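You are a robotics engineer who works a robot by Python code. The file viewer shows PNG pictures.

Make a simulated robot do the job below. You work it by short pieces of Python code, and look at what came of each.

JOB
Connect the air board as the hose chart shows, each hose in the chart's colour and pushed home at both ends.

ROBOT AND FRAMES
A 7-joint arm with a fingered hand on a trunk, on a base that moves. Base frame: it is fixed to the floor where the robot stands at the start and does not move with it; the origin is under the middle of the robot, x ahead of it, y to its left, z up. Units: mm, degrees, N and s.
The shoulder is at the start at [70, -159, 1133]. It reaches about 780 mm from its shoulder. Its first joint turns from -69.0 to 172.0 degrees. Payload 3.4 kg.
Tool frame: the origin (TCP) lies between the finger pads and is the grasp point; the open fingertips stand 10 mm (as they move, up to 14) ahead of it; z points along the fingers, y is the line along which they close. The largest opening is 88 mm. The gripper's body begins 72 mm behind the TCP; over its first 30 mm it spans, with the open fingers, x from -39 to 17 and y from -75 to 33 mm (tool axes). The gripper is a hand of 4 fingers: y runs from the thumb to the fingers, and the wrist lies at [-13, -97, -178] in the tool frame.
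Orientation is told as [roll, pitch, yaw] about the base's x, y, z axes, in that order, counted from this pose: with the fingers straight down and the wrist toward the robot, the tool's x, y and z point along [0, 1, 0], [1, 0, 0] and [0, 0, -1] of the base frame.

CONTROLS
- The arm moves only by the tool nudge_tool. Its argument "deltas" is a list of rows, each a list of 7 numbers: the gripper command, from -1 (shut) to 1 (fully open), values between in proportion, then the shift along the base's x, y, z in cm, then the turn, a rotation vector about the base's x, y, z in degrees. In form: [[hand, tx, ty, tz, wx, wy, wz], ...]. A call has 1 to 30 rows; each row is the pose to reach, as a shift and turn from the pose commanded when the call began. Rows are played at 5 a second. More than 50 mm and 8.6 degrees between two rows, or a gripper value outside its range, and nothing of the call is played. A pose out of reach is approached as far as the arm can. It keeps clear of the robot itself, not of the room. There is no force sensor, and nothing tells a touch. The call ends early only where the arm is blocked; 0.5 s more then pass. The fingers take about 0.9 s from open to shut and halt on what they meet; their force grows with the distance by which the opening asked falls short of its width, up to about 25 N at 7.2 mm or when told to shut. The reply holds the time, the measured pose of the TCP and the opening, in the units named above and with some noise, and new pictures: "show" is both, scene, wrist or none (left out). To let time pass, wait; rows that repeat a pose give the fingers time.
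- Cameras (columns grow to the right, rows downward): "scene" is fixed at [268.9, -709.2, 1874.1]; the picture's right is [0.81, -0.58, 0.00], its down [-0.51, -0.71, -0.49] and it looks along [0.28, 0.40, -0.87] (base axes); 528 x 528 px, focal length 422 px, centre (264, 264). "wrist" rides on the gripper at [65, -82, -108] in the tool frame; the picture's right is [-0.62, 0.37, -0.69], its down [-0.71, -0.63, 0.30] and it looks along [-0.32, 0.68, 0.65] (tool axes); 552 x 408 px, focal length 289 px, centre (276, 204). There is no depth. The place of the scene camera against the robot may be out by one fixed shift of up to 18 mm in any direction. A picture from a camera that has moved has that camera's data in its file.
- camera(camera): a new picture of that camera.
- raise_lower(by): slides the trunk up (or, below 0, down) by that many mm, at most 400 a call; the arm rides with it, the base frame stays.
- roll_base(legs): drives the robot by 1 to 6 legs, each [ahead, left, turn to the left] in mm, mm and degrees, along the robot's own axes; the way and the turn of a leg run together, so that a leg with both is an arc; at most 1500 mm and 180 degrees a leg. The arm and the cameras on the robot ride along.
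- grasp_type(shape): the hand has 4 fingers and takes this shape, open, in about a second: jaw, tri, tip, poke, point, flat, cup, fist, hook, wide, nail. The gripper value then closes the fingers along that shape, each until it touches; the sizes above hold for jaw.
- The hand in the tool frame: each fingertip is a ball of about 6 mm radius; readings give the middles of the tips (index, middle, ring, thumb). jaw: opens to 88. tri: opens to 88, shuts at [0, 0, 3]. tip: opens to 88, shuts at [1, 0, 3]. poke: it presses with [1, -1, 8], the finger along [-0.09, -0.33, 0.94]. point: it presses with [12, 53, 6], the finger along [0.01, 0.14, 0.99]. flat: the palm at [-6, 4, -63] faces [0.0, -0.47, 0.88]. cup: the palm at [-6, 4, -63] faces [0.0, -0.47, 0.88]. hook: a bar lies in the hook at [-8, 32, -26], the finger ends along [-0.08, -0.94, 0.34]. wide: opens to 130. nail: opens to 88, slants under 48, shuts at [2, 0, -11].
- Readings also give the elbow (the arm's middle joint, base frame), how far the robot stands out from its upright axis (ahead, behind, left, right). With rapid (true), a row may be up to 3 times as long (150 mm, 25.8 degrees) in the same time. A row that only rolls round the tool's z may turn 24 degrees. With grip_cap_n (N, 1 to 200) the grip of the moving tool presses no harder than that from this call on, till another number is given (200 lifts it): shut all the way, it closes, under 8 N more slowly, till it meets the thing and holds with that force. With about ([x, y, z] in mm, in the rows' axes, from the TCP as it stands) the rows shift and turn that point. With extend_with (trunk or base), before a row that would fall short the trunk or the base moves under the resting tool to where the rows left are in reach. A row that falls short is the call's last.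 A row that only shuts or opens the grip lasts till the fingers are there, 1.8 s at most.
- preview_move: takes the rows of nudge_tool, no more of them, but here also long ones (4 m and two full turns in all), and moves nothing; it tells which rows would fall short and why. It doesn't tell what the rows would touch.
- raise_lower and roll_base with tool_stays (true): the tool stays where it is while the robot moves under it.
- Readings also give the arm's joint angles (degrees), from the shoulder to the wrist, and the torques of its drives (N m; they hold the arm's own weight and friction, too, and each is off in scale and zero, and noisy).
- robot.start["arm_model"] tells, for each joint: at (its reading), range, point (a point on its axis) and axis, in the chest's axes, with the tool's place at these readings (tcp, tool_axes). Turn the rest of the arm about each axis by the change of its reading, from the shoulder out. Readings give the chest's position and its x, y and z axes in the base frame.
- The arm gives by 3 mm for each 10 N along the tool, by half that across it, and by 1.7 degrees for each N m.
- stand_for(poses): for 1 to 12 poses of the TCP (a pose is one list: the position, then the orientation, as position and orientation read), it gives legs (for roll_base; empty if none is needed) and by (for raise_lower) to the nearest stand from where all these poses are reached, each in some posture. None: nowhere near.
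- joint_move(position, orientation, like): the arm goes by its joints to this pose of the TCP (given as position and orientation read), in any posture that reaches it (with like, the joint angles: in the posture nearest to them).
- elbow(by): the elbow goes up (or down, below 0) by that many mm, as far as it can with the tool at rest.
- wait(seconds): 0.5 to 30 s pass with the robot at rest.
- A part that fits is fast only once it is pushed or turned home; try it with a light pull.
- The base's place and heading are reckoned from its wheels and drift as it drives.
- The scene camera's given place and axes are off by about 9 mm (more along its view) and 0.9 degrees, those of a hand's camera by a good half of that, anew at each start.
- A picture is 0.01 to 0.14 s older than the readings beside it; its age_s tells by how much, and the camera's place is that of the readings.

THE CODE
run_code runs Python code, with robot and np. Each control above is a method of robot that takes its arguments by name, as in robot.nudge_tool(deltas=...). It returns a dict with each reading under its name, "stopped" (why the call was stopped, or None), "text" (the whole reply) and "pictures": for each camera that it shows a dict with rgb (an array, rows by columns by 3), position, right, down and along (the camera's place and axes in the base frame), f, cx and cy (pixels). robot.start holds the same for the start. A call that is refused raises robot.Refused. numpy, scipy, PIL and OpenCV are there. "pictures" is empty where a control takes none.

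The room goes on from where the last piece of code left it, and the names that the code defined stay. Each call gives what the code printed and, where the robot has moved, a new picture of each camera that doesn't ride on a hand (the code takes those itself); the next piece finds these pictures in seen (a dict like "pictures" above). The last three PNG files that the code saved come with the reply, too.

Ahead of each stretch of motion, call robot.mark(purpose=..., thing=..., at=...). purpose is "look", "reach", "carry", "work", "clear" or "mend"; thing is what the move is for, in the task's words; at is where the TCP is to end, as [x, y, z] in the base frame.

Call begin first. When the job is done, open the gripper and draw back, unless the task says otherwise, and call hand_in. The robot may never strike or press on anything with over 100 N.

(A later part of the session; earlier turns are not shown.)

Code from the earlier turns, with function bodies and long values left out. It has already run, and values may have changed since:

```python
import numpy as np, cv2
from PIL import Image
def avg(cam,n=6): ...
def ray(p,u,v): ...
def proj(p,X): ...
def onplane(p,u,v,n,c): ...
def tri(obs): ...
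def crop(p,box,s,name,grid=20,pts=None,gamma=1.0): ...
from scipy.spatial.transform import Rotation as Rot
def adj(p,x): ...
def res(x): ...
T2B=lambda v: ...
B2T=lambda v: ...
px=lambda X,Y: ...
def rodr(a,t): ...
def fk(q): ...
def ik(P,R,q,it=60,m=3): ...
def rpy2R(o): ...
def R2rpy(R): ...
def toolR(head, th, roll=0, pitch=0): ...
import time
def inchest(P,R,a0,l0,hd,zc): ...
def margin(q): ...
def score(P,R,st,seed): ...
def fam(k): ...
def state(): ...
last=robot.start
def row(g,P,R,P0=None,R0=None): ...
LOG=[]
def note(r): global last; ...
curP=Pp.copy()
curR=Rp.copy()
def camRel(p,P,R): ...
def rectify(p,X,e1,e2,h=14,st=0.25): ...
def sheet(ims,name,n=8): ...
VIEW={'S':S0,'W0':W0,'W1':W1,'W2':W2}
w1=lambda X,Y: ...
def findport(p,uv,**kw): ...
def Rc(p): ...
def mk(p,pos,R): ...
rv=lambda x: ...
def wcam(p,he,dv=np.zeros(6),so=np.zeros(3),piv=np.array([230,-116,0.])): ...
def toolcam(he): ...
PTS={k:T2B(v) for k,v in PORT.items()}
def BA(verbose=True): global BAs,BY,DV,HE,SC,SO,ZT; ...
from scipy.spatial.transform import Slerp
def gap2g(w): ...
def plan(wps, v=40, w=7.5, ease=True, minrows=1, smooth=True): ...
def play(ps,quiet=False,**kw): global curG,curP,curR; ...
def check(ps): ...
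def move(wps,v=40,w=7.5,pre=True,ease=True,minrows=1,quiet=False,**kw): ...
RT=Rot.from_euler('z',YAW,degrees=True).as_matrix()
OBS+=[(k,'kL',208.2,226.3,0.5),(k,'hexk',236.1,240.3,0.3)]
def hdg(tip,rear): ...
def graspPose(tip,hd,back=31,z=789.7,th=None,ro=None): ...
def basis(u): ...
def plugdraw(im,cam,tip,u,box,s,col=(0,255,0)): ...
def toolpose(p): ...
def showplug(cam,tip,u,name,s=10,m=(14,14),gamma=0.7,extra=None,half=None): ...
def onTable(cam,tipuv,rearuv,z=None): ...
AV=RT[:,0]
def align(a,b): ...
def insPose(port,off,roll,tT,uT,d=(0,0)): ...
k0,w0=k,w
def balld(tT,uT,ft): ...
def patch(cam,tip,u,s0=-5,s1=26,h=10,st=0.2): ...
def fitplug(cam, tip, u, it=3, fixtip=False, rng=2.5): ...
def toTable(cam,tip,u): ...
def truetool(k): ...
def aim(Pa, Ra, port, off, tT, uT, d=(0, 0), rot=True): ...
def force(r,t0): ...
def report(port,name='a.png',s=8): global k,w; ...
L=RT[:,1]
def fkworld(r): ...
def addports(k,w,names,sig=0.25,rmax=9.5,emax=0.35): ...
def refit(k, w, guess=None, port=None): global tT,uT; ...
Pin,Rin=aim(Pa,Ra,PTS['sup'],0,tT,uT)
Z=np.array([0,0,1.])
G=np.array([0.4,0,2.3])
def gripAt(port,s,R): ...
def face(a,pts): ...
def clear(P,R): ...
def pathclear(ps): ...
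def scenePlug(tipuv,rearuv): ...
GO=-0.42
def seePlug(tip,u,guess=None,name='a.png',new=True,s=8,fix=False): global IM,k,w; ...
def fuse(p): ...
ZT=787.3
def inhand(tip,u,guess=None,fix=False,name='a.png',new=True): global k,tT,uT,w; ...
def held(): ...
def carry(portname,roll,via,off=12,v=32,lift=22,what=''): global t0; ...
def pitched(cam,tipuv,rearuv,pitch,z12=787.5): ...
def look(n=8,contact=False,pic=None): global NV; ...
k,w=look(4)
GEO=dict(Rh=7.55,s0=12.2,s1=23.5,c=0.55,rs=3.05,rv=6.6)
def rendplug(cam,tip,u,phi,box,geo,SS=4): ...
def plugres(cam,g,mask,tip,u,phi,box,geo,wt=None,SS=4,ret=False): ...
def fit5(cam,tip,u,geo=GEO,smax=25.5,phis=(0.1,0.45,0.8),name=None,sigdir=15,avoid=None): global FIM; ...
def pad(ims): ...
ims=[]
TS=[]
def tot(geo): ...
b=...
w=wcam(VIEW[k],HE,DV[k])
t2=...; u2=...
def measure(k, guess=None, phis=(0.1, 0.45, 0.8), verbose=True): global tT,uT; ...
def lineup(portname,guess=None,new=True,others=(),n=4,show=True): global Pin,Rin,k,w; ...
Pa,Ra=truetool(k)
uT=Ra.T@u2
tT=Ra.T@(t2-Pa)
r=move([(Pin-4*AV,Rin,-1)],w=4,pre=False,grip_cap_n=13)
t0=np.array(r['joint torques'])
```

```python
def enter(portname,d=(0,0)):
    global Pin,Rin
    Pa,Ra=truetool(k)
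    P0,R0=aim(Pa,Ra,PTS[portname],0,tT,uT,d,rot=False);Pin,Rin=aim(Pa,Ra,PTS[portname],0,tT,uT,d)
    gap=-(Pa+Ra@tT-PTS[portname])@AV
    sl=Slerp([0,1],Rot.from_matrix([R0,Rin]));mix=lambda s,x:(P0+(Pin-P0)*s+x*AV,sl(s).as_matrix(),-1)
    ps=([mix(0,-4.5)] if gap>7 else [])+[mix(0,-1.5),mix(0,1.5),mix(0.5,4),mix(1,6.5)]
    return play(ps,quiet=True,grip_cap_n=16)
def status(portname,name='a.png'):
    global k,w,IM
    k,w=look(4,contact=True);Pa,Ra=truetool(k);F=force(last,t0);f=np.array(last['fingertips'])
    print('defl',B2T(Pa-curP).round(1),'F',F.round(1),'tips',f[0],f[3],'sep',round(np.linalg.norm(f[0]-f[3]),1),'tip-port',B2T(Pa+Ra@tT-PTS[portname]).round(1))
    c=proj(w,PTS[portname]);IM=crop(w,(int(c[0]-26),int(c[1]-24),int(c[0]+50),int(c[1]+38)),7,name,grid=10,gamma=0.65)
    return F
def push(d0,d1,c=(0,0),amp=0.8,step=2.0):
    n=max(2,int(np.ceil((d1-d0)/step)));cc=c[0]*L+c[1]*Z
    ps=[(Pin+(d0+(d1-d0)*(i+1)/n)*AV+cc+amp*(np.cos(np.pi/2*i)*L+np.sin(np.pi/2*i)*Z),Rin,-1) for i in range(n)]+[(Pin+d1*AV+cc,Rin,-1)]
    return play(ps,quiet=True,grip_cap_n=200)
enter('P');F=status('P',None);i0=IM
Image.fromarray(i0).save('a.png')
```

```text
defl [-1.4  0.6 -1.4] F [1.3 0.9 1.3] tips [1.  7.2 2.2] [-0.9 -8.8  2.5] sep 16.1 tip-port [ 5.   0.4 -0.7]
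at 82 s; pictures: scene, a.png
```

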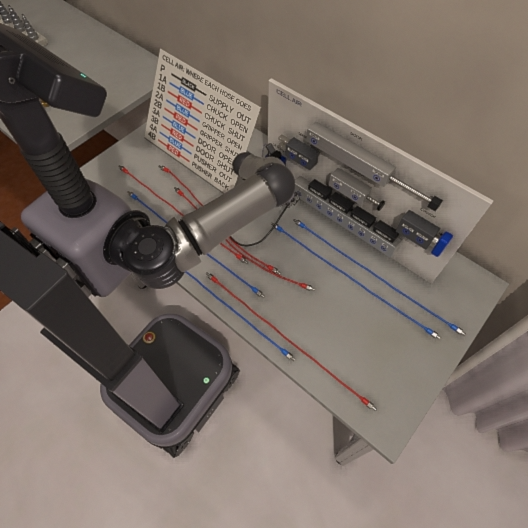

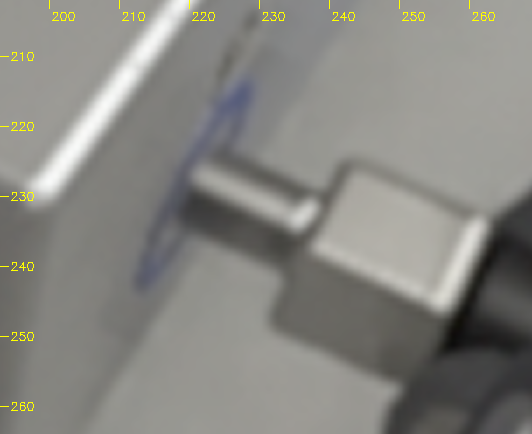

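```python
def inport(portname,depth0=5,k_=None):
    # pose of a plug whose stem is in the port: axis through the port's centre
    k_=k_ or k;Pa,Ra=truetool(k_);w=wcam(VIEW[k_],HE,DV.get(k_,np.zeros(6)));X=PTS[portname]
    t_=X+depth0*AV;u_=AV.copy();ph=(0.1,0.45,0.8)
    for it in range(2):
        t_,u_,c,x=fit5(w,t_,u_,GEO,phis=ph,avoid=[(t_-s*u_,5.5) for s in np.arange(-3,max(depth0,0)-2,1.5)]);ph=(x[4],)
        depth0=(t_-X)@AV/(u_@AV);m=t_-depth0*u_;v=m-w['position'];v/=np.linalg.norm(v);vp=v-(v@AV)*AV
        t_=t_+v*((X-m)@vp)/(v@vp)
    f=np.array(VIEW[k_]['read']['fingertips']);M=Pa+Ra@(f[0]+f[3])/2;s=(t_-M)@u_
    print('fit',round(c,2),'depth',round(depth0,1),'dir',B2T(u_).round(3),'across',B2T(t_-depth0*u_-X).round(1),'s',round(s,1),'axis-tips',B2T(t_-s*u_-M).round(1),'tips-port',B2T(M-X).round(1))
    return t_,u_
t2,u2=inport('P',2.5)
i1=crop(w,(195,190,330,300),6,None,grid=10,gamma=0.55)
Image.fromarray(i1).save('a.png');Image.fromarray(FIM).save('b.png')
```

```text
fit 0.21 depth 1.8 dir [ 1.     0.015 -0.013] across [ 0.   0.3 -0.2] s 29.3 axis-tips [ 0.  -1.4  0.6] tips-port [-27.5   1.3  -0.4]
at 82 s; pictures: a.png, b.png
```

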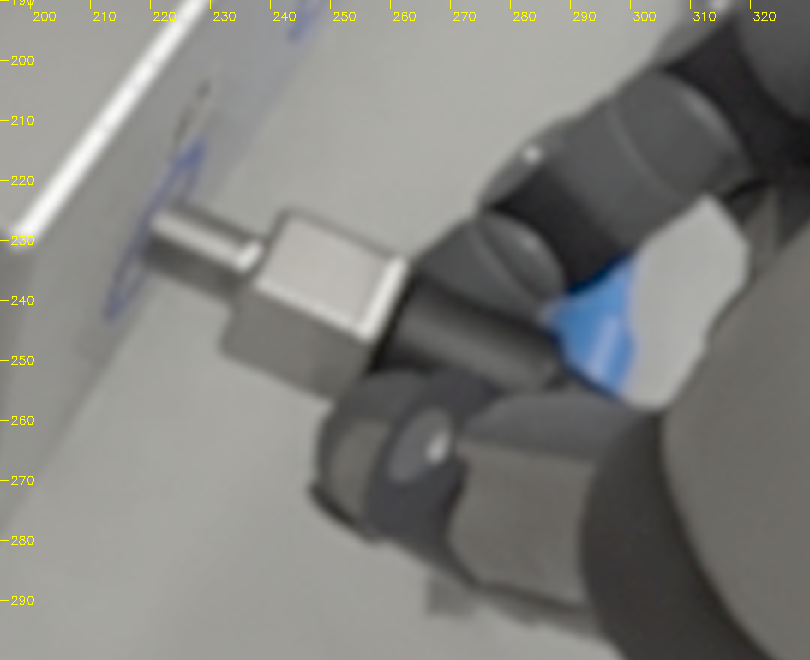

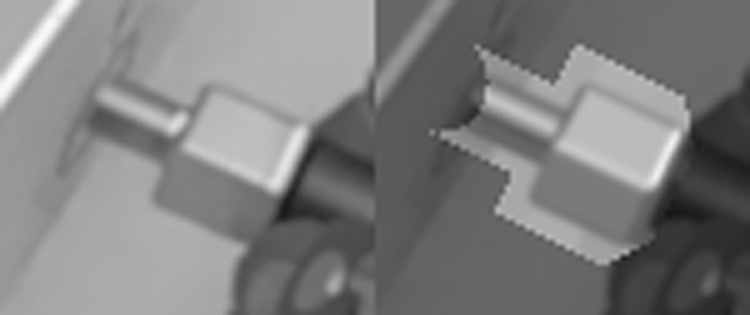

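```python
c=-0.4*L-1.5*Z
r=play([(Pin+7.5*AV+c,Rin,-1),(Pin+10*AV+c,Rin,-1),(Pin+12.5*AV+c,Rin,-1)],quiet=True)
F=status('P');t2,u2=inport('P',5)
_=crop(w,(200,190,335,300),6,'a.png',grid=10,gamma=0.55)
```

```text
defl [-2.2 -0.6 -0.8] F [7.5 0.2 0.4] tips [1.  7.2 2.2] [-0.9 -8.8  2.5] sep 16.1 tip-port [10.1 -1.2 -1.6]
fit 0.28 depth 5.6 dir [ 0.999  0.019 -0.042] across [-0.  -0.3  0.2] s 27.9 axis-tips [ 0.1 -0.5  2.5] tips-port [-22.3  -0.3  -1.3]
at 83 s; pictures: scene, a.png
```

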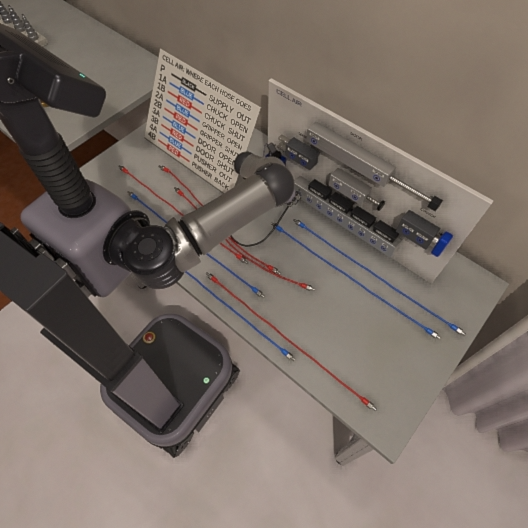

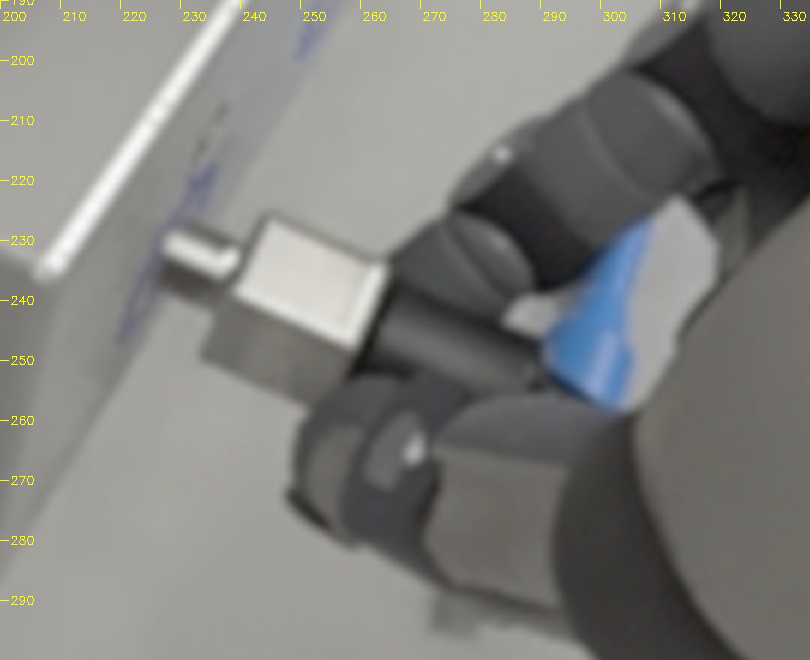

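```python
push(12.5,24,c=(-0.4,-1.5),amp=0.7,step=1.6)
F=status('P');t2,u2=inport('P',11)
_=crop(w,(205,190,340,300),6,'a.png',grid=10,gamma=0.55)
```

```text
defl [-6.8  0.9 -0.9] F [16.4 -0.1 -0.6] tips [1.  7.3 3.4] [-4.9 -7.1  0.2] sep 15.9 tip-port [17.1  0.1 -1.8]
fit 0.43 depth 7.3 dir [ 0.993 -0.037 -0.109] across [-0.1 -0.1  0.1] s 24.4 axis-tips [0.4 0.1 3.8] tips-port [-17.4   0.4  -1.9]
at 85 s; pictures: scene, a.png
```

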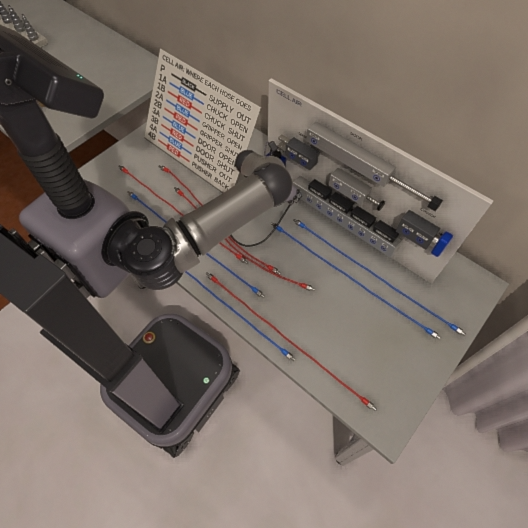

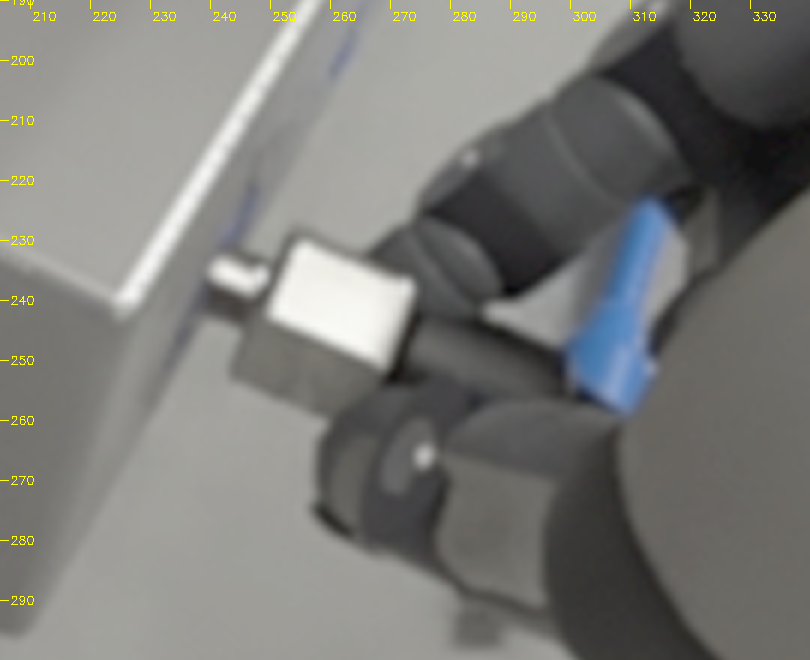

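```python
c=0.4*L-3.3*Z
ps=[(Pin+23.5*AV+c+1.1*(np.cos(a)*L+np.sin(a)*Z),Rin,-1) for a in np.radians([90,0,270,180,90,0,270])]+[(Pin+23.5*AV+c,Rin,-1)]
r=play(ps,quiet=True)
F=status('P');t2,u2=inport('P',9)
_=crop(w,(205,190,340,300),6,'a.png',grid=10,gamma=0.55)
```

```text
defl [-6.3  0.3  0.4] F [13.9  0.1 -2.8] tips [1.  7.3 3.4] [-4.9 -7.1  0.2] sep 15.9 tip-port [17.1  0.3 -2.1]
fit 0.33 depth 7.7 dir [ 1.    -0.001 -0.023] across [-0.   0.1 -0.1] s 25.1 axis-tips [ 0.1 -0.5  2.7] tips-port [-17.4   0.6  -2.4]
at 87 s; pictures: scene, a.png
```

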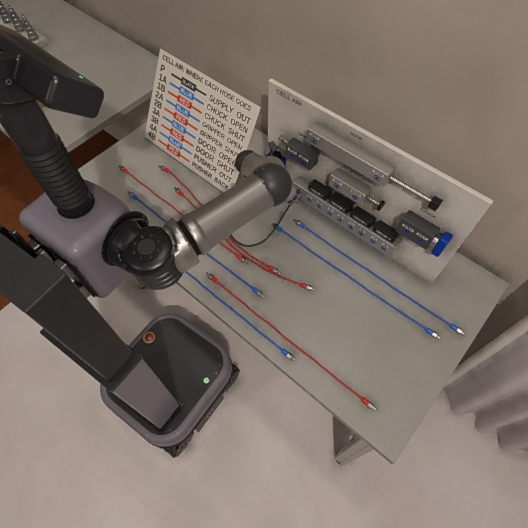

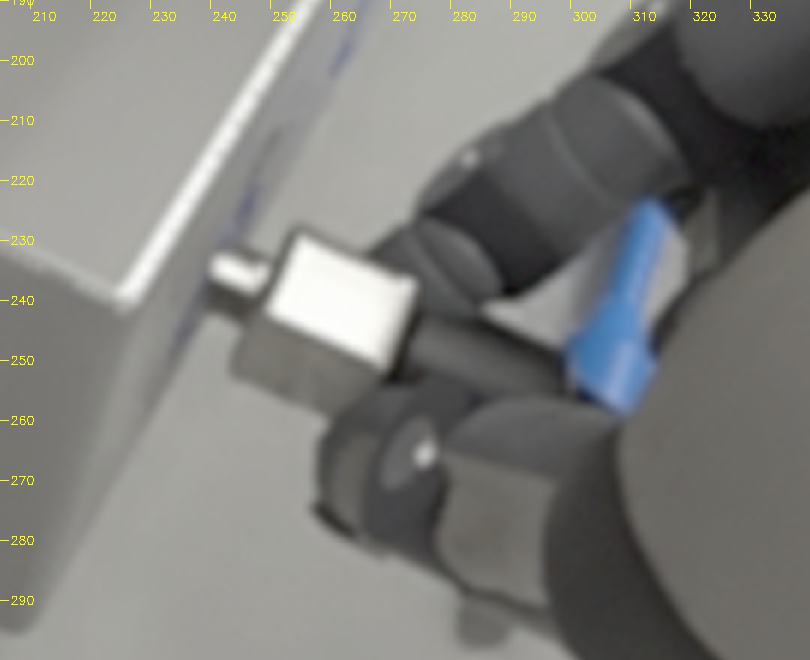

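```python
TH=36
def gripAt(port,s,R,depth): return np.array(port)+(depth-s)*AV-R@G
Rg=toolR(0,TH,0);Pg=gripAt(PTS['P'],33.5,Rg,7.4)
robot.mark(purpose='mend',thing='black plug in port P: pinch again on its axis',at=[float(x) for x in Pg])
sl=Slerp([0,1],Rot.from_matrix([curR,Rg]))
r=play([(curP-6*AV+1.5*Z,curR,-1),(curP-7*AV+1.5*Z,curR,-0.45),(Pg,Rg,-0.45),(Pg,Rg,-0.45)]);t0=np.array(r['joint torques'])
k,w=look(6);addports(k,w,['1A','1B']);BA(False)
t2,u2=inport('P',7.4)
w=wcam(VIEW[k],HE,DV.get(k,np.zeros(6)))
_=showplug(w,t2,u2,'a.png',s=8,extra=[proj(w,PTS['P']),proj(toolcam(HE),G)])
```

```text
t 88.1 tcp [ 766.8 -294.8  852.6] err [ 1.6 -0.2 -1.5] 0.3 gap 24.7 q [99, 24, 45, 94, 56, 83, 10]
1A [ 0.2 -0.7] 0.29 ; 1B [ 0.3 -0.4] 0.37 skip; 
fit 0.25 depth 6.5 dir [ 0.996 -0.065 -0.054] across [-0.  -0.2  0.1] s 32.8 axis-tips [0.2 1.2 2.8] tips-port [-26.5   0.3  -1.3]
at 88 s; pictures: scene, a.png
```

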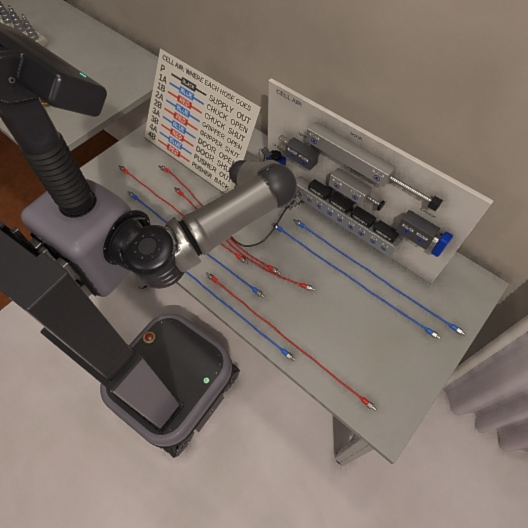

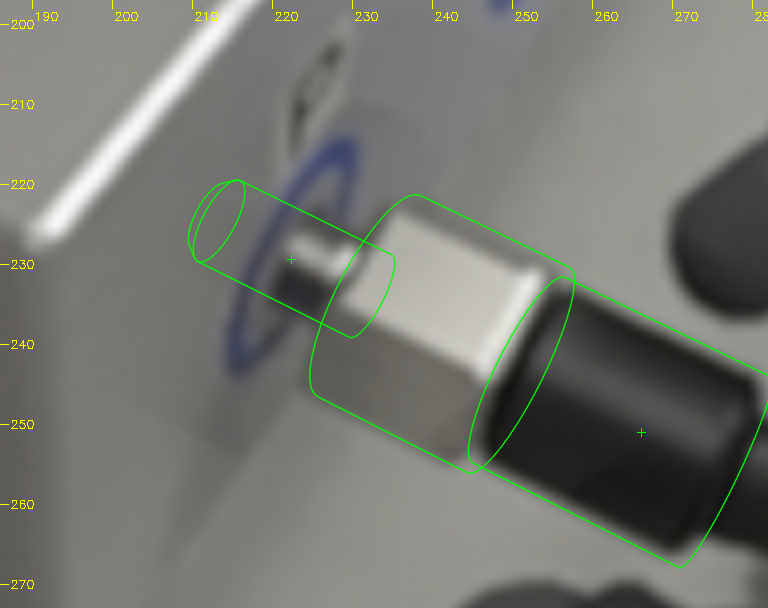

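```python
Pg=curP+0.5*Z;Pin=Pg-7*AV;Rin=Rg;tT=G+33*Rg.T@AV;uT=Rg.T@AV
robot.mark(purpose='work',thing='push the black plug home in port P',at=[float(x) for x in Pin+20*AV])
r=play([(Pg,Rg,-1)],grip_cap_n=200);print(r['fingertips']);t0=np.array(r['joint torques'])
ims=[]
r=play([(Pin+d*AV,Rin,-1) for d in (10,13,15.5)],quiet=True);status('P',None);ims.append(IM)
r=play([(Pin+16*AV+1.5*L,Rin,-1)],quiet=True);status('P',None);ims.append(IM)
Image.fromarray(np.hstack(ims)).save('a.png')
```

```text
t 89.7 tcp [ 764. -295.  855.] err [-1.1 -0.4  0.4] 0.4 gap 7.5 q [99, 24, 45, 94, 56, 82, 10]
[[0.7, 8.7, 3.0], [-6.4, -3.2, -45.2], [-21.0, -6.5, -50.4], [-0.6, -9.7, 1.9]]
defl [-5.9 -0.1 -0.4] F [12.   1.1 -1.2] tips [ 0.6 10.8  2.8] [-0.8 -9.2  2.1] sep 20.1 tip-port [ 9.5 -0.3 -0.1]
defl [-6.9 -1.8 -0.3] F [10.9  1.5  0.3] tips [ 0.6 10.8  2.8] [-0.8 -9.2  2.1] sep 20.1 tip-port [ 9.  -0.5  0.1]
at 91 s; pictures: scene, a.png
```

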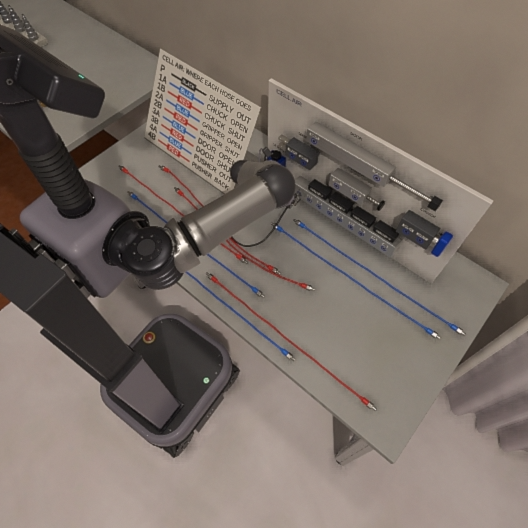

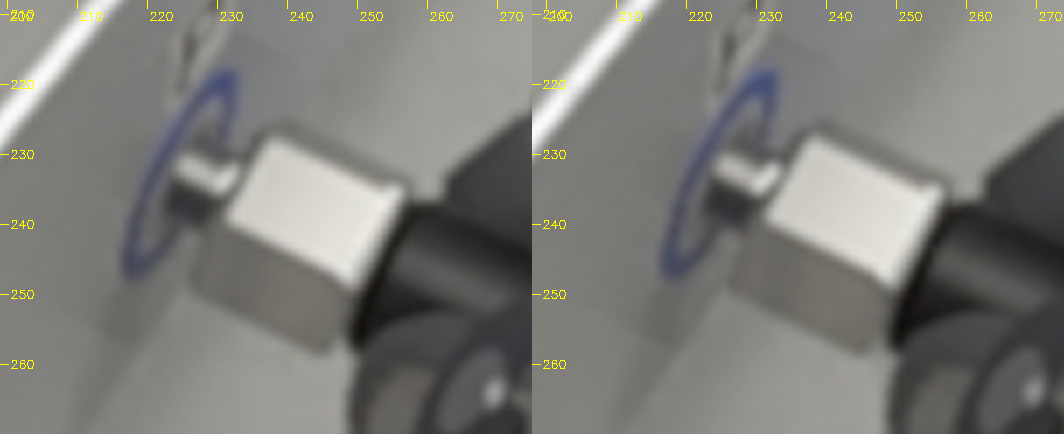

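```python
ps=[(Pin+d*AV+0.5*L+1.6*(np.cos(a)*L+np.sin(a)*Z),Rin,-1) for d,a in zip((17,18,19,19,19,19),np.radians([60,120,180,240,300,360]))]+[(Pin+19*AV+0.5*L,Rin,-1)]
r=play(ps,quiet=True);status('P',None);ims.append(IM)
Image.fromarray(np.hstack(ims[-2:])).save('a.png');print(r['joint torques'],t0)
```

```text
defl [-7.  -0.4 -0.2] F [15.7  1.2 -1.8] tips [ 0.6 10.8  2.8] [-0.8 -9.2  2.1] sep 20.1 tip-port [11.9 -0.   0.2]
[16.65, -0.16, 4.92, -4.66, -2.71, -0.74, 0.17] [12.89  0.09  3.72 -1.12 -0.36  0.21 -0.07]
at 93 s; pictures: scene, a.png
```

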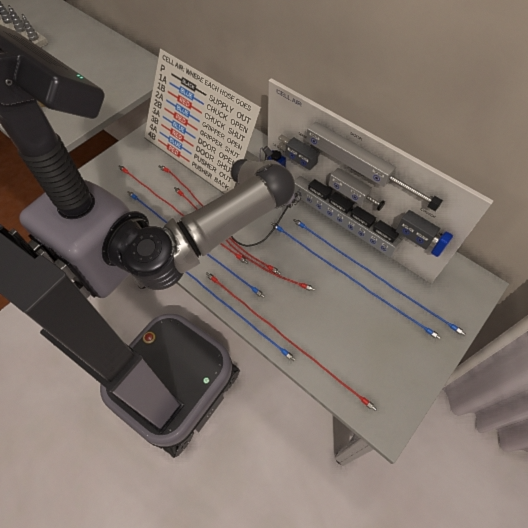

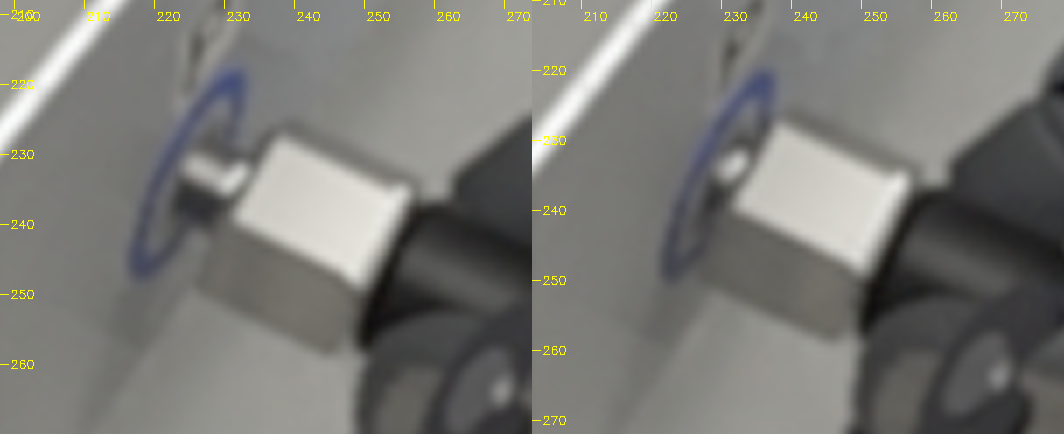

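```python
ps=[(Pin+d*AV+0.5*L+1.4*(np.cos(a)*L+np.sin(a)*Z),Rin,-1) for d,a in zip((20,21,22,23,23),np.radians([60,140,220,300,380]))]+[(Pin+23*AV+0.5*L,Rin,-1)]
r=play(ps,quiet=True);status('P',None);ims.append(IM)
Image.fromarray(np.hstack(ims[-2:])).save('a.png')
```

```text
defl [-9.  -0.6  1. ] F [18.7  1.7 -2. ] tips [ 0.6 10.8  2.8] [-0.8 -9.2  2.1] sep 20.1 tip-port [13.9 -0.3  1.3]
at 94 s; pictures: scene, a.png
```

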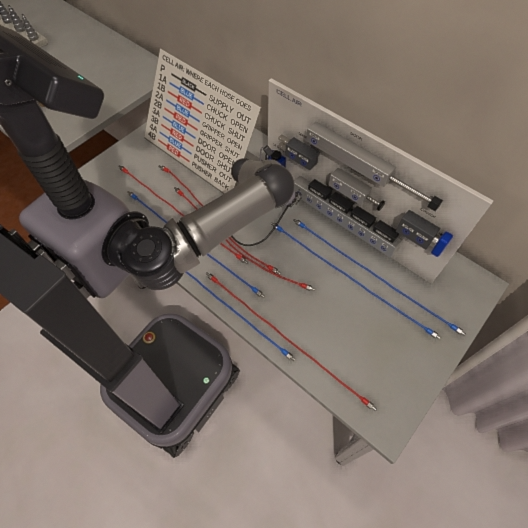

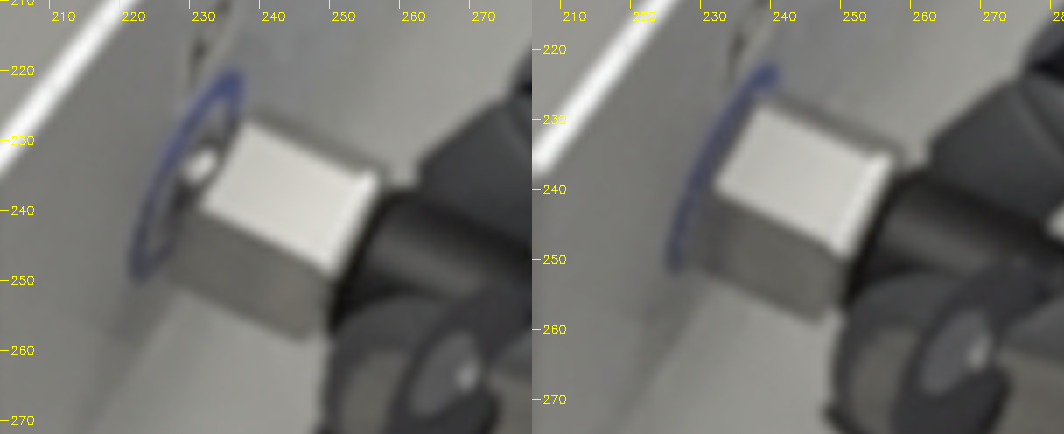

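```python
def release(portname,back=10,go=-0.45):
    global IM
    robot.mark(purpose='clear',thing='plug in port '+portname,at=[float(x) for x in curP-(back+12)*AV+25*Z])
    P0=curP-back*AV
    play([(P0+2*AV,curR,-1),(P0,curR,go),(P0-1*AV+2*Z,curR,go)],quiet=True)
    k,w=look(6);c=proj(w,PTS[portname]);IM=crop(w,(int(c[0]-26),int(c[1]-24),int(c[0]+50),int(c[1]+38)),7,None,grid=10,gamma=0.65)
    SEAT[portname]=IM;return k,w
SEAT={}
k,w=release('P')
Image.fromarray(np.hstack([IM,cv2.resize(w['rgb'],(587,434))])).save('a.png')
TH=36;RO=-3
tip=PTS['b4L'].copy();u=RT@np.array([0,1.,0]);print(B2T(tip))
P,R=graspPose(tip,90,z=789,back=31.5);print(clear(P,R))
def hover(P,R,d=24): return P-R[:,2]*d
wps=[(curP+T2B([-20,0,30]),curR,GO),(T2B([725,-345,880]),toolR(35,TH,0),GO),(T2B([738,-375,845]),toolR(75,TH,RO),GO),(hover(P,R),R,GO)]
ps=plan(wps,v=30);print(len(ps),pathclear(ps),check(ps))
```

```text
[ 745.8864803  -316.33483676  787.82611757]
(13.2, 'palm2', 'manifold')
15 (3.5, 'knuck', 'manifold') every row is in reach
at 95 s; pictures: scene, a.png
```

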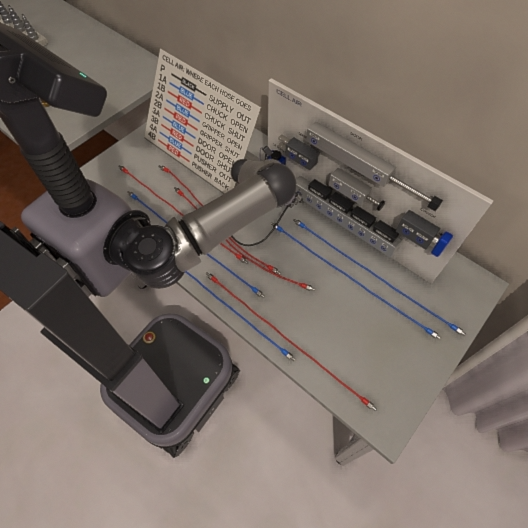

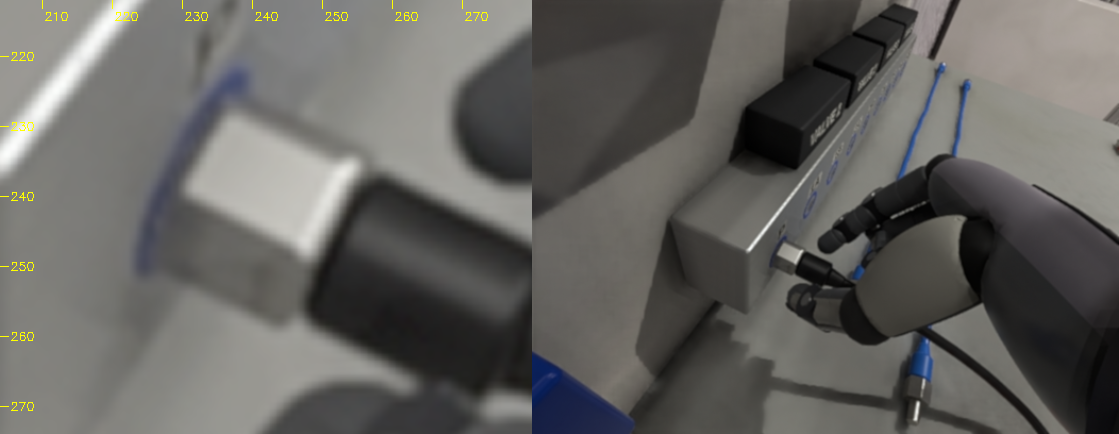

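```python
print([(l['clock'],l['fingertips'][1][2]) for l in LOG if 38<l['clock']<47 or 88<l['clock']])
wps[-1]=(hover(P,R)-3*AV,R,GO);wps[-2]=(T2B([733,-375,845]),toolR(75,TH,RO),GO)
ps=plan(wps,v=30);print(pathclear(ps))
robot.mark(purpose='reach',thing='left plug of a blue hose',at=[float(x) for x in P])
r=play(ps)
def spot(tip,u,guess=None,new=True,name='a.png',pitch=None):
    # pose of a plug on the table from the wrist picture
    global k,w,IM
    if new: k,w=look(6)
    t00=tip.copy()
    if guess is not None:
        if len(guess)>1: tip,u=onTable(w,*guess)
        else: tip=onplane(w,*guess[0],[0,0,1],ZT)
    Pa,Ra=truetool(k);th=Pa+Ra@(np.array(last['fingertips'][3])+[0,0,-3])
    av=[(th,8),(th+Ra@[0,-3,-10],10)]
    for it in range(2):
        t2,u2,c,x=fit5(w,tip,u,GEO,sigdir=6,avoid=av,phis=(0.1,0.45,0.8) if it==0 else (x[4],));tip,u=toTable(w,t2,u2)
    print('plug',B2T(tip).round(1),'hd',round(hdg(tip,tip-u),1),'moved',B2T(tip-t00).round(1),'fit',round(c,2),'pitch',round(np.degrees(np.arcsin(u2[2])),1))
    IM=showplug(w,tip,u,None,s=5,half=(50,37))
    if name: Image.fromarray(np.hstack([IM,cv2.resize(w['rgb'],(500,370),interpolation=cv2.INTER_AREA)])).save(name)
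    return tip,u
ZT=787.6
tip,u=spot(tip,u)
```

```text
[(39.5, -45.1), (40.4, -48.9), (41.3, -48.9), (42.4, -48.9), (43.7, -48.9), (44.3, -48.9), (44.9, -48.9), (45.4, -48.9), (88.1, -42.1), (89.7, -45.2), (91.1, -49.3), (91.3, -49.3), (93.0, -49.3), (94.3, -49.3), (95.5, -46.4)]
(6.3, 'knuck', 'manifold')
t 99.8 tcp [ 742.3 -364.   808.6] err [ 0.8 -0.4  0.2] 0.1 gap 23.7 q [69, 69, 76, 88, -39, -8, -16]
plug [ 744.6 -317.8  787.6] hd 89.8 moved [-1.3 -1.4 -0.2] fit 0.17 pitch -0.9
at 100 s; pictures: scene, a.png
```

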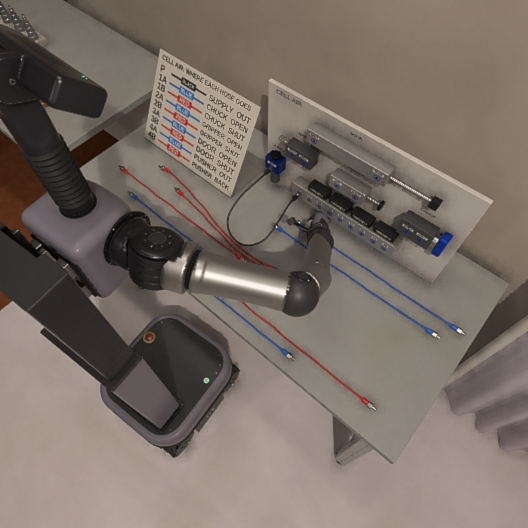

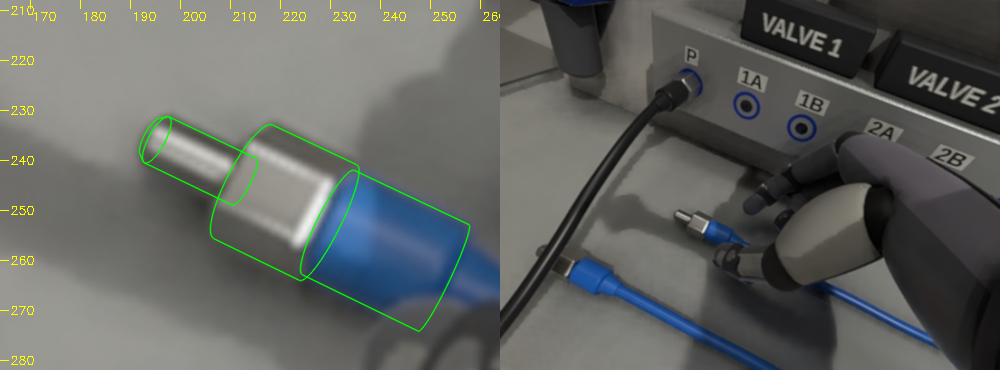

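```python
addports(k,w,['1A','1B'],sig=0.2);BA(False);print(DV[k].round(2),HE.round(2),round(ZT,2),B2T(PTS['1A']).round(1),B2T(PTS['4A']).round(1))
_BA=BA
def BA(verbose=False):
    global ZT,ZTBA
    z=ZT;_BA(verbose);ZTBA=ZT;ZT=z
ZT=787.6
def pinch(tip,u,cap=15,z=788.5,back=31.5,go=None):
    global tT,uT,k,w
    go=GO if go is None else go
    P,R=graspPose(tip,hdg(tip,tip-u),z=z,back=back)
    r=play([(P+(curP-P)*0.45*np.array([0,0,1])-R[:,2]*[1,1,0]*6,R,go),(P+[0,0,2.5],R,go),(P,R,go),(P,R,-1)],quiet=True,grip_cap_n=cap)
    k,w=look(3,contact=True);Pa,Ra=truetool(k);f=np.array(r['fingertips'])
    M=Pa+Ra@(f[0]+f[3])/2;yv=Ra[:,1].copy();yv[2]=0;tip=tip+yv*((M-(tip-back*u))@yv)
    av=[(Pa+Ra@(f[3]+[0,0,-3]),7)]
    for it in range(2):
        t2,u2,c,x=fit5(w,tip,u,GEO,sigdir=3,avoid=av,phis=(0.1,0.45,0.8) if it==0 else (x[4],));tip,u=toTable(w,t2,u2)
    tT=Ra.T@(tip-Pa);uT=Ra.T@u
    print('defl',B2T(Pa-curP).round(1),'fit',round(c,2),'tT',tT.round(1),uT.round(3),balld(tT,uT,f),'ball z',[round(float((Pa+Ra@f[i])[2]),1) for i in (0,3)],f[0],f[3])
    showplug(w,tip,u,'b.png',s=5,half=(50,37))
pinch(tip,u)
```

```text
1A [0.8 2.4] 0.01 ; 1B [0.6 2.3] 0.07 ; 
[ 0.09  0.34  0.49  0.02 -0.02  0.01] [-0.19  2.99 -0.44 -0.06 -0.14 -0.09] 787.45 [ 792.9 -334.   852. ] [ 791.9 -561.8  852.1]
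defl [0.1 1.2 2.1] fit 0.22 tT [25.5 -1.4 22.1] [0.809 0.008 0.588] [(30.8, 10.0), (30.5, 10.1)] ball z [788.9, 788.1] [1.  8.3 3.3] [  1.5 -11.7   3.4]
at 102 s; pictures: scene, b.png
```

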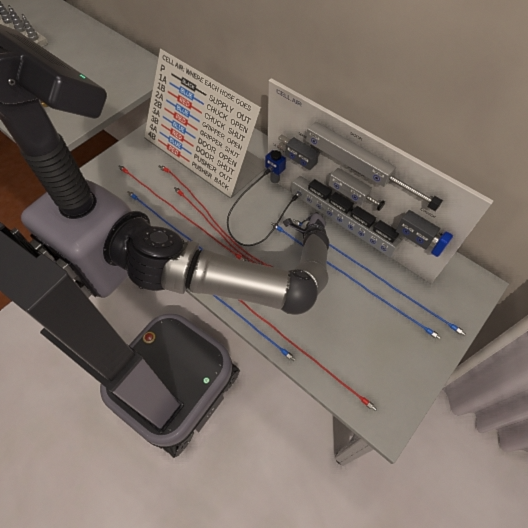

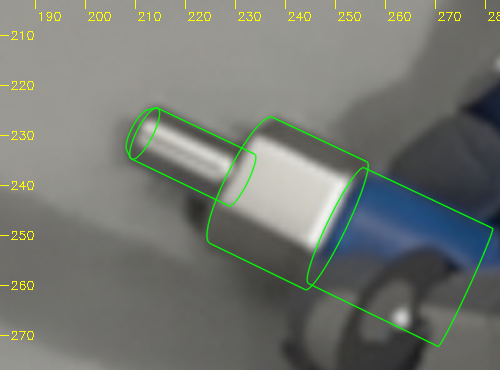

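```python
def carry(portname,roll,via,off=9,v=32,lift=(0,0,18),what='',dry=False,minc=4):
    global t0
    P,R=insPose(PTS[portname],off,roll,tT,uT)
    sl=Slerp([0,1],Rot.from_matrix([curR,R]))
    wps=[(curP+T2B(lift),curR,-1)]+[(T2B(p),sl(s).as_matrix(),-1) for p,s in via]+[(P-16*AV+4*Z,sl(0.98).as_matrix(),-1),(P,R,-1)]
    ps=plan(wps,v=v);c=pathclear(ps);t=check(ps);print(len(ps),'rows',c,t)
    if dry: return ps
    assert c[0]>minc and 'fall short' not in t
    robot.mark(purpose='carry',thing=what,at=[float(x) for x in P])
    r=play(ps);t0=np.array(r['joint torques']);print('held' if held() else 'LOST')
carry('4A',0,[([720,-385,850],0.35),([712,-470,868],0.8)],lift=(-6,-8,18),what='blue hose plug to port 4A')
lineup('4A',others=['4B'])
```

```text
15 rows (10.5, 'knuck', 'manifold') every row is in reach
t 105.9 tcp [ 750.8 -563.5  855.4] err [1.5 0.1 0.4] 0.1 gap 7.5 q [112, 61, 26, 96, 35, 58, -5]
held
4A [ 1.8 -0.7] 0.12 ; 4B [ 1.3 -0.4] 0.15 ; 
fit 0.16 dir [ 0.994 -0.034  0.106] s 30.9 axis above tips -2.3 lean 30.0 tips [1.1 9.1 3.8] [  3.  -11.9   2.4]
tip-port [-7.5 -0.2  3. ] port [ 791.7 -562.2  852.1]
at 106 s; pictures: scene, a.png
```

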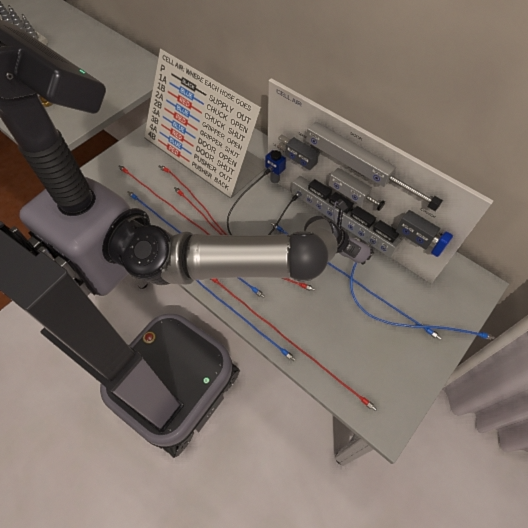

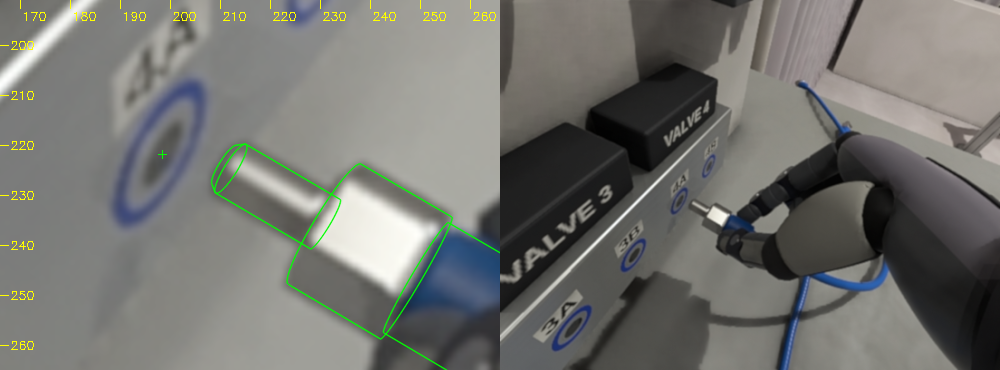

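```python
def enter(portname,d=(0,0),pf=0.3):
    global Pin,Rin,tT,uT
    Pa,Ra=truetool(k);X=PTS[portname]+d[0]*L+d[1]*Z
    f=np.array(VIEW[k]['read']['fingertips']);s=(tT-(f[0]+f[3])/2)@uT;gT=tT-s*uT
    P0=curP+(X-Ra@tT-Pa);R0=curR
    rot=B2T(Rot.from_matrix(align(Ra@uT,AV)).as_rotvec(degrees=True));A=rv(T2B([0,rot[1]*pf,rot[2]]))
    Rin=A@curR;Pin=curP+(X-s*AV-A@Ra@gT-Pa)
    gap=-(Pa+Ra@tT-PTS[portname])@AV
    sl=Slerp([0,1],Rot.from_matrix([R0,Rin]));mix=lambda s,x:(P0+(Pin-P0)*s+x*AV,sl(s).as_matrix(),-1)
    ps=([mix(0,-4)] if gap>6 else [])+[mix(0,-1.5),mix(0,1.5),mix(0.4,4),mix(0.8,6.5),mix(1,9)]
    robot.mark(purpose='work',thing='push the plug home in port '+portname,at=[float(x) for x in Pin+13*AV])
    uT=(A@Ra).T@AV;tT=gT+s*uT
    return play(ps,quiet=True)
def push(d0,d1,c=(0.4,0),amp=1.4,step=1.7,cap=200):
    n=max(2,int(np.ceil((d1-d0)/step)));cc=c[0]*L+c[1]*Z
    ps=[(Pin+(d0+(d1-d0)*(i+1)/n)*AV+cc+amp*(np.cos(1.4*i)*L+np.sin(1.4*i)*Z),Rin,-1) for i in range(n)]+[(Pin+d1*AV+cc,Rin,-1)]
    return play(ps,quiet=True,grip_cap_n=cap)
enter('4A');F=status('4A')
```

```text
defl [-2.  -0.3 -0.1] F [ 5.   0.2 -0.9] tips [1.1 9.1 3.8] [ 2.6 -9.4  1.5] sep 18.7 tip-port [ 6.5 -1.2 -0.4]
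at 110 s; pictures: scene, a.png
```

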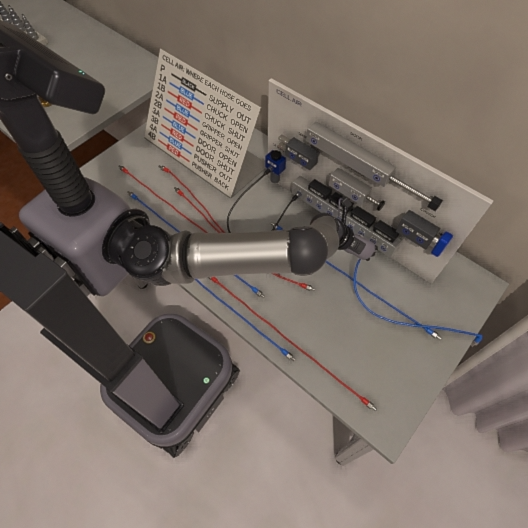

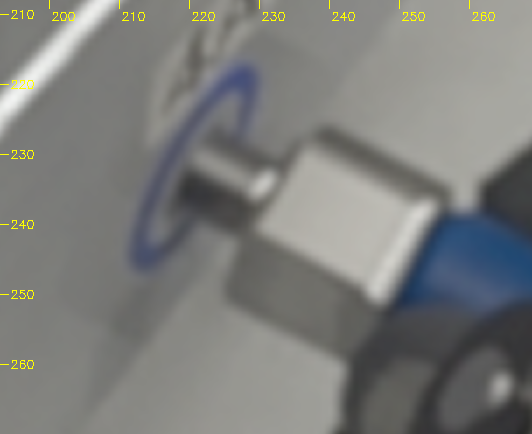

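```python
push(9,23,c=(0.6,-0.2));F=status('4A')
```

```text
defl [-7.2 -1.8  6.8] F [ 21.6  -1.8 -14.6] tips [2.  3.4 1.9] [ 0.9 -6.6  1.1] sep 10.1 tip-port [15.3 -2.1  6.3]
at 117 s; pictures: scene, a.png
```

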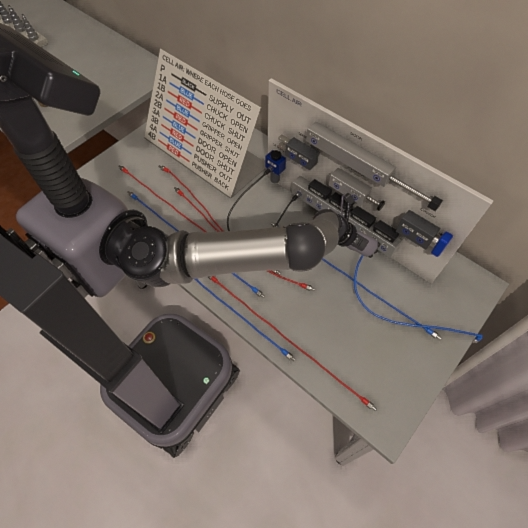

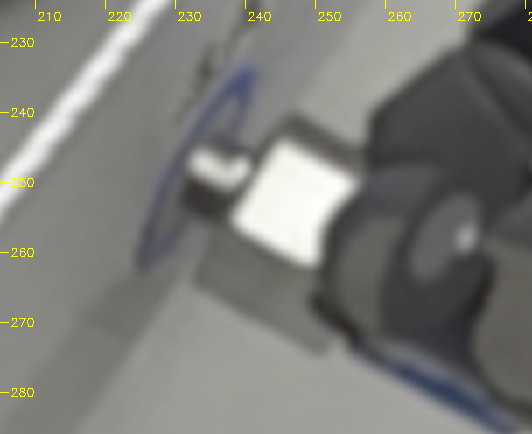

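```python
def regrip(portname,depth=6.2,roll=0,s=33.5,dz=-0.7,unload=2.0,go=-0.5,close=True):
    global Pin,Rin,tT,uT,t0
    Rin=toolR(0,TH,roll);Pg=gripAt(PTS[portname],s,Rin,depth)+dz*Z;Pin=Pg-depth*AV
    tT=G+s*Rin.T@AV;uT=Rin.T@AV
    ps=[(curP-unload*AV,curR,go),(Pg,Rin,go)]+([(Pg,Rin,-1)] if close else [(Pg,Rin,go)])
    r=play(ps,quiet=True,grip_cap_n=200);t0=np.array(r['joint torques']);print(r['fingertips'][0],r['fingertips'][3])
robot.mark(purpose='mend',thing='blue plug in port 4A: pinch again on its axis',at=[float(x) for x in gripAt(PTS['4A'],33.5,curR,7)])
play([(curP-6*AV+4*Z,curR,-1)],quiet=True)
regrip('4A',depth=6.8,close=False)
k,w=look(6);addports(k,w,['3B','4B']);BA();w=wcam(VIEW[k],HE,DV.get(k,np.zeros(6)));Pa,Ra=truetool(k);print(B2T(Pa+Ra@G-PTS['4A']).round(1))
_=showplug(w,PTS['4A']+6.8*AV,AV,'a.png',s=7,extra=[proj(w,PTS['4A']),proj(toolcam(HE),G)])
```

```text
[0.5, 17.5, 2.9] [-0.4, -18.5, 3.2]
3B [1.3 0.3] 0.11 ; 4B [0.3 0.4] 0.2 ; 
[-25.8   0.4  -0.3]
at 120 s; pictures: scene, a.png
```

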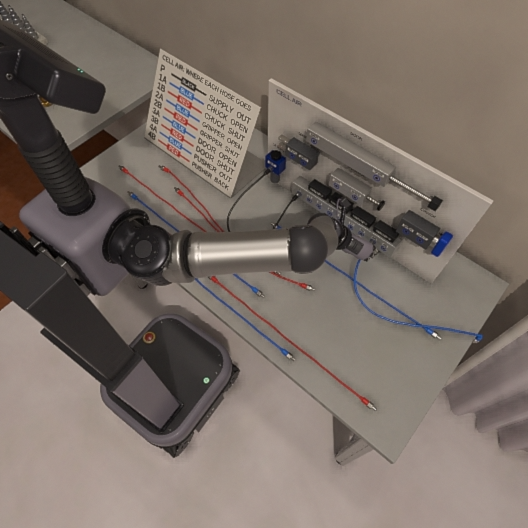

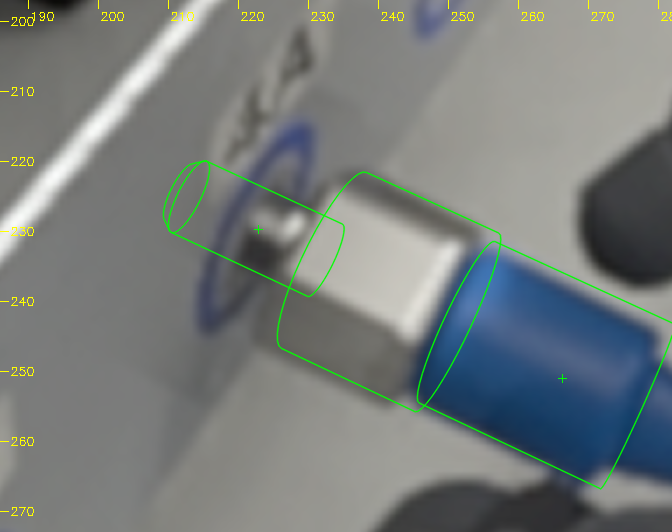

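```python
Pin=Pin+0.8*AV-0.3*Z
robot.mark(purpose='work',thing='push the blue plug home in port 4A',at=[float(x) for x in Pin+13*AV])
r=play([(Pin+6.8*AV,Rin,-1)],quiet=True);t0=np.array(r['joint torques'])
def push(d0,d1,c=(0.4,0),amp=1.4,step=1.7):
    # straight on until the seal's load is reached, then with a small wiggle
    cc=c[0]*L+c[1]*Z;dw=min(d0+8,d1-3);ps=[(Pin+d*AV+cc,Rin,-1) for d in np.linspace(d0,dw,3)[1:]] if dw>d0+1 else []
    dw=max(dw,d0);n=max(3,int(np.ceil((d1-dw)/step)))
    ps+=[(Pin+(dw+(d1-dw)*(i+1)/n)*AV+cc+amp*(np.cos(1.4*i)*L+np.sin(1.4*i)*Z),Rin,-1) for i in range(n)]+[(Pin+d1*AV+cc,Rin,-1)]
    return play(ps,quiet=True)
push(6.8,21.5);F=status('4A')
```

```text
defl [-9.  -1.2  0.1] F [18.1 -0.6 -0.8] tips [ 0.8 10.7  3.1] [-2.9 -7.7  1.8] sep 18.8 tip-port [13.4 -1.  -1. ]
at 124 s; pictures: scene, a.png
```

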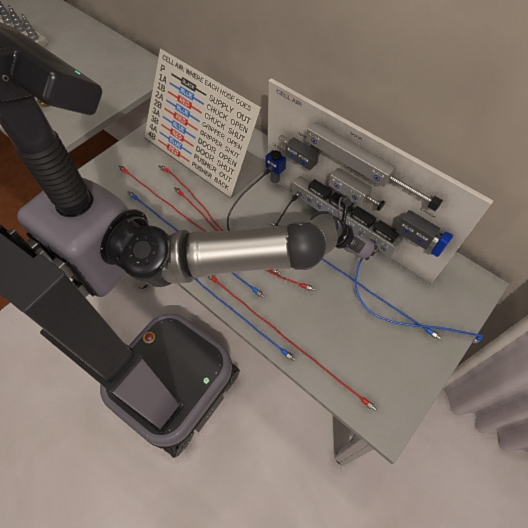

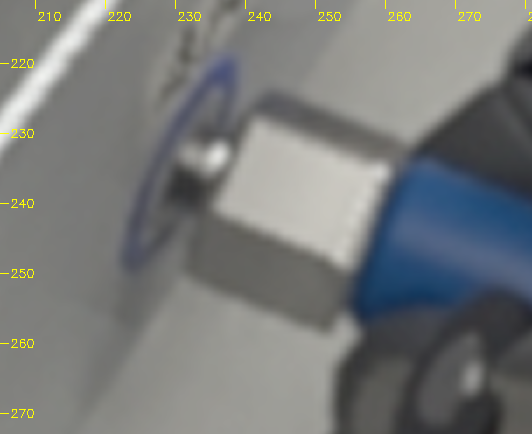

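```python
push(21.5,22.3,c=(2.8,0),amp=1.2);F=status('4A')
```

```text
defl [-7.4 -2.6 -0.2] F [18.8 -0.1 -2.2] tips [-0.4 10.8  2.8] [-2.1 -7.5  2.1] sep 18.4 tip-port [15.8  0.  -1.2]
at 125 s; pictures: scene, a.png
```

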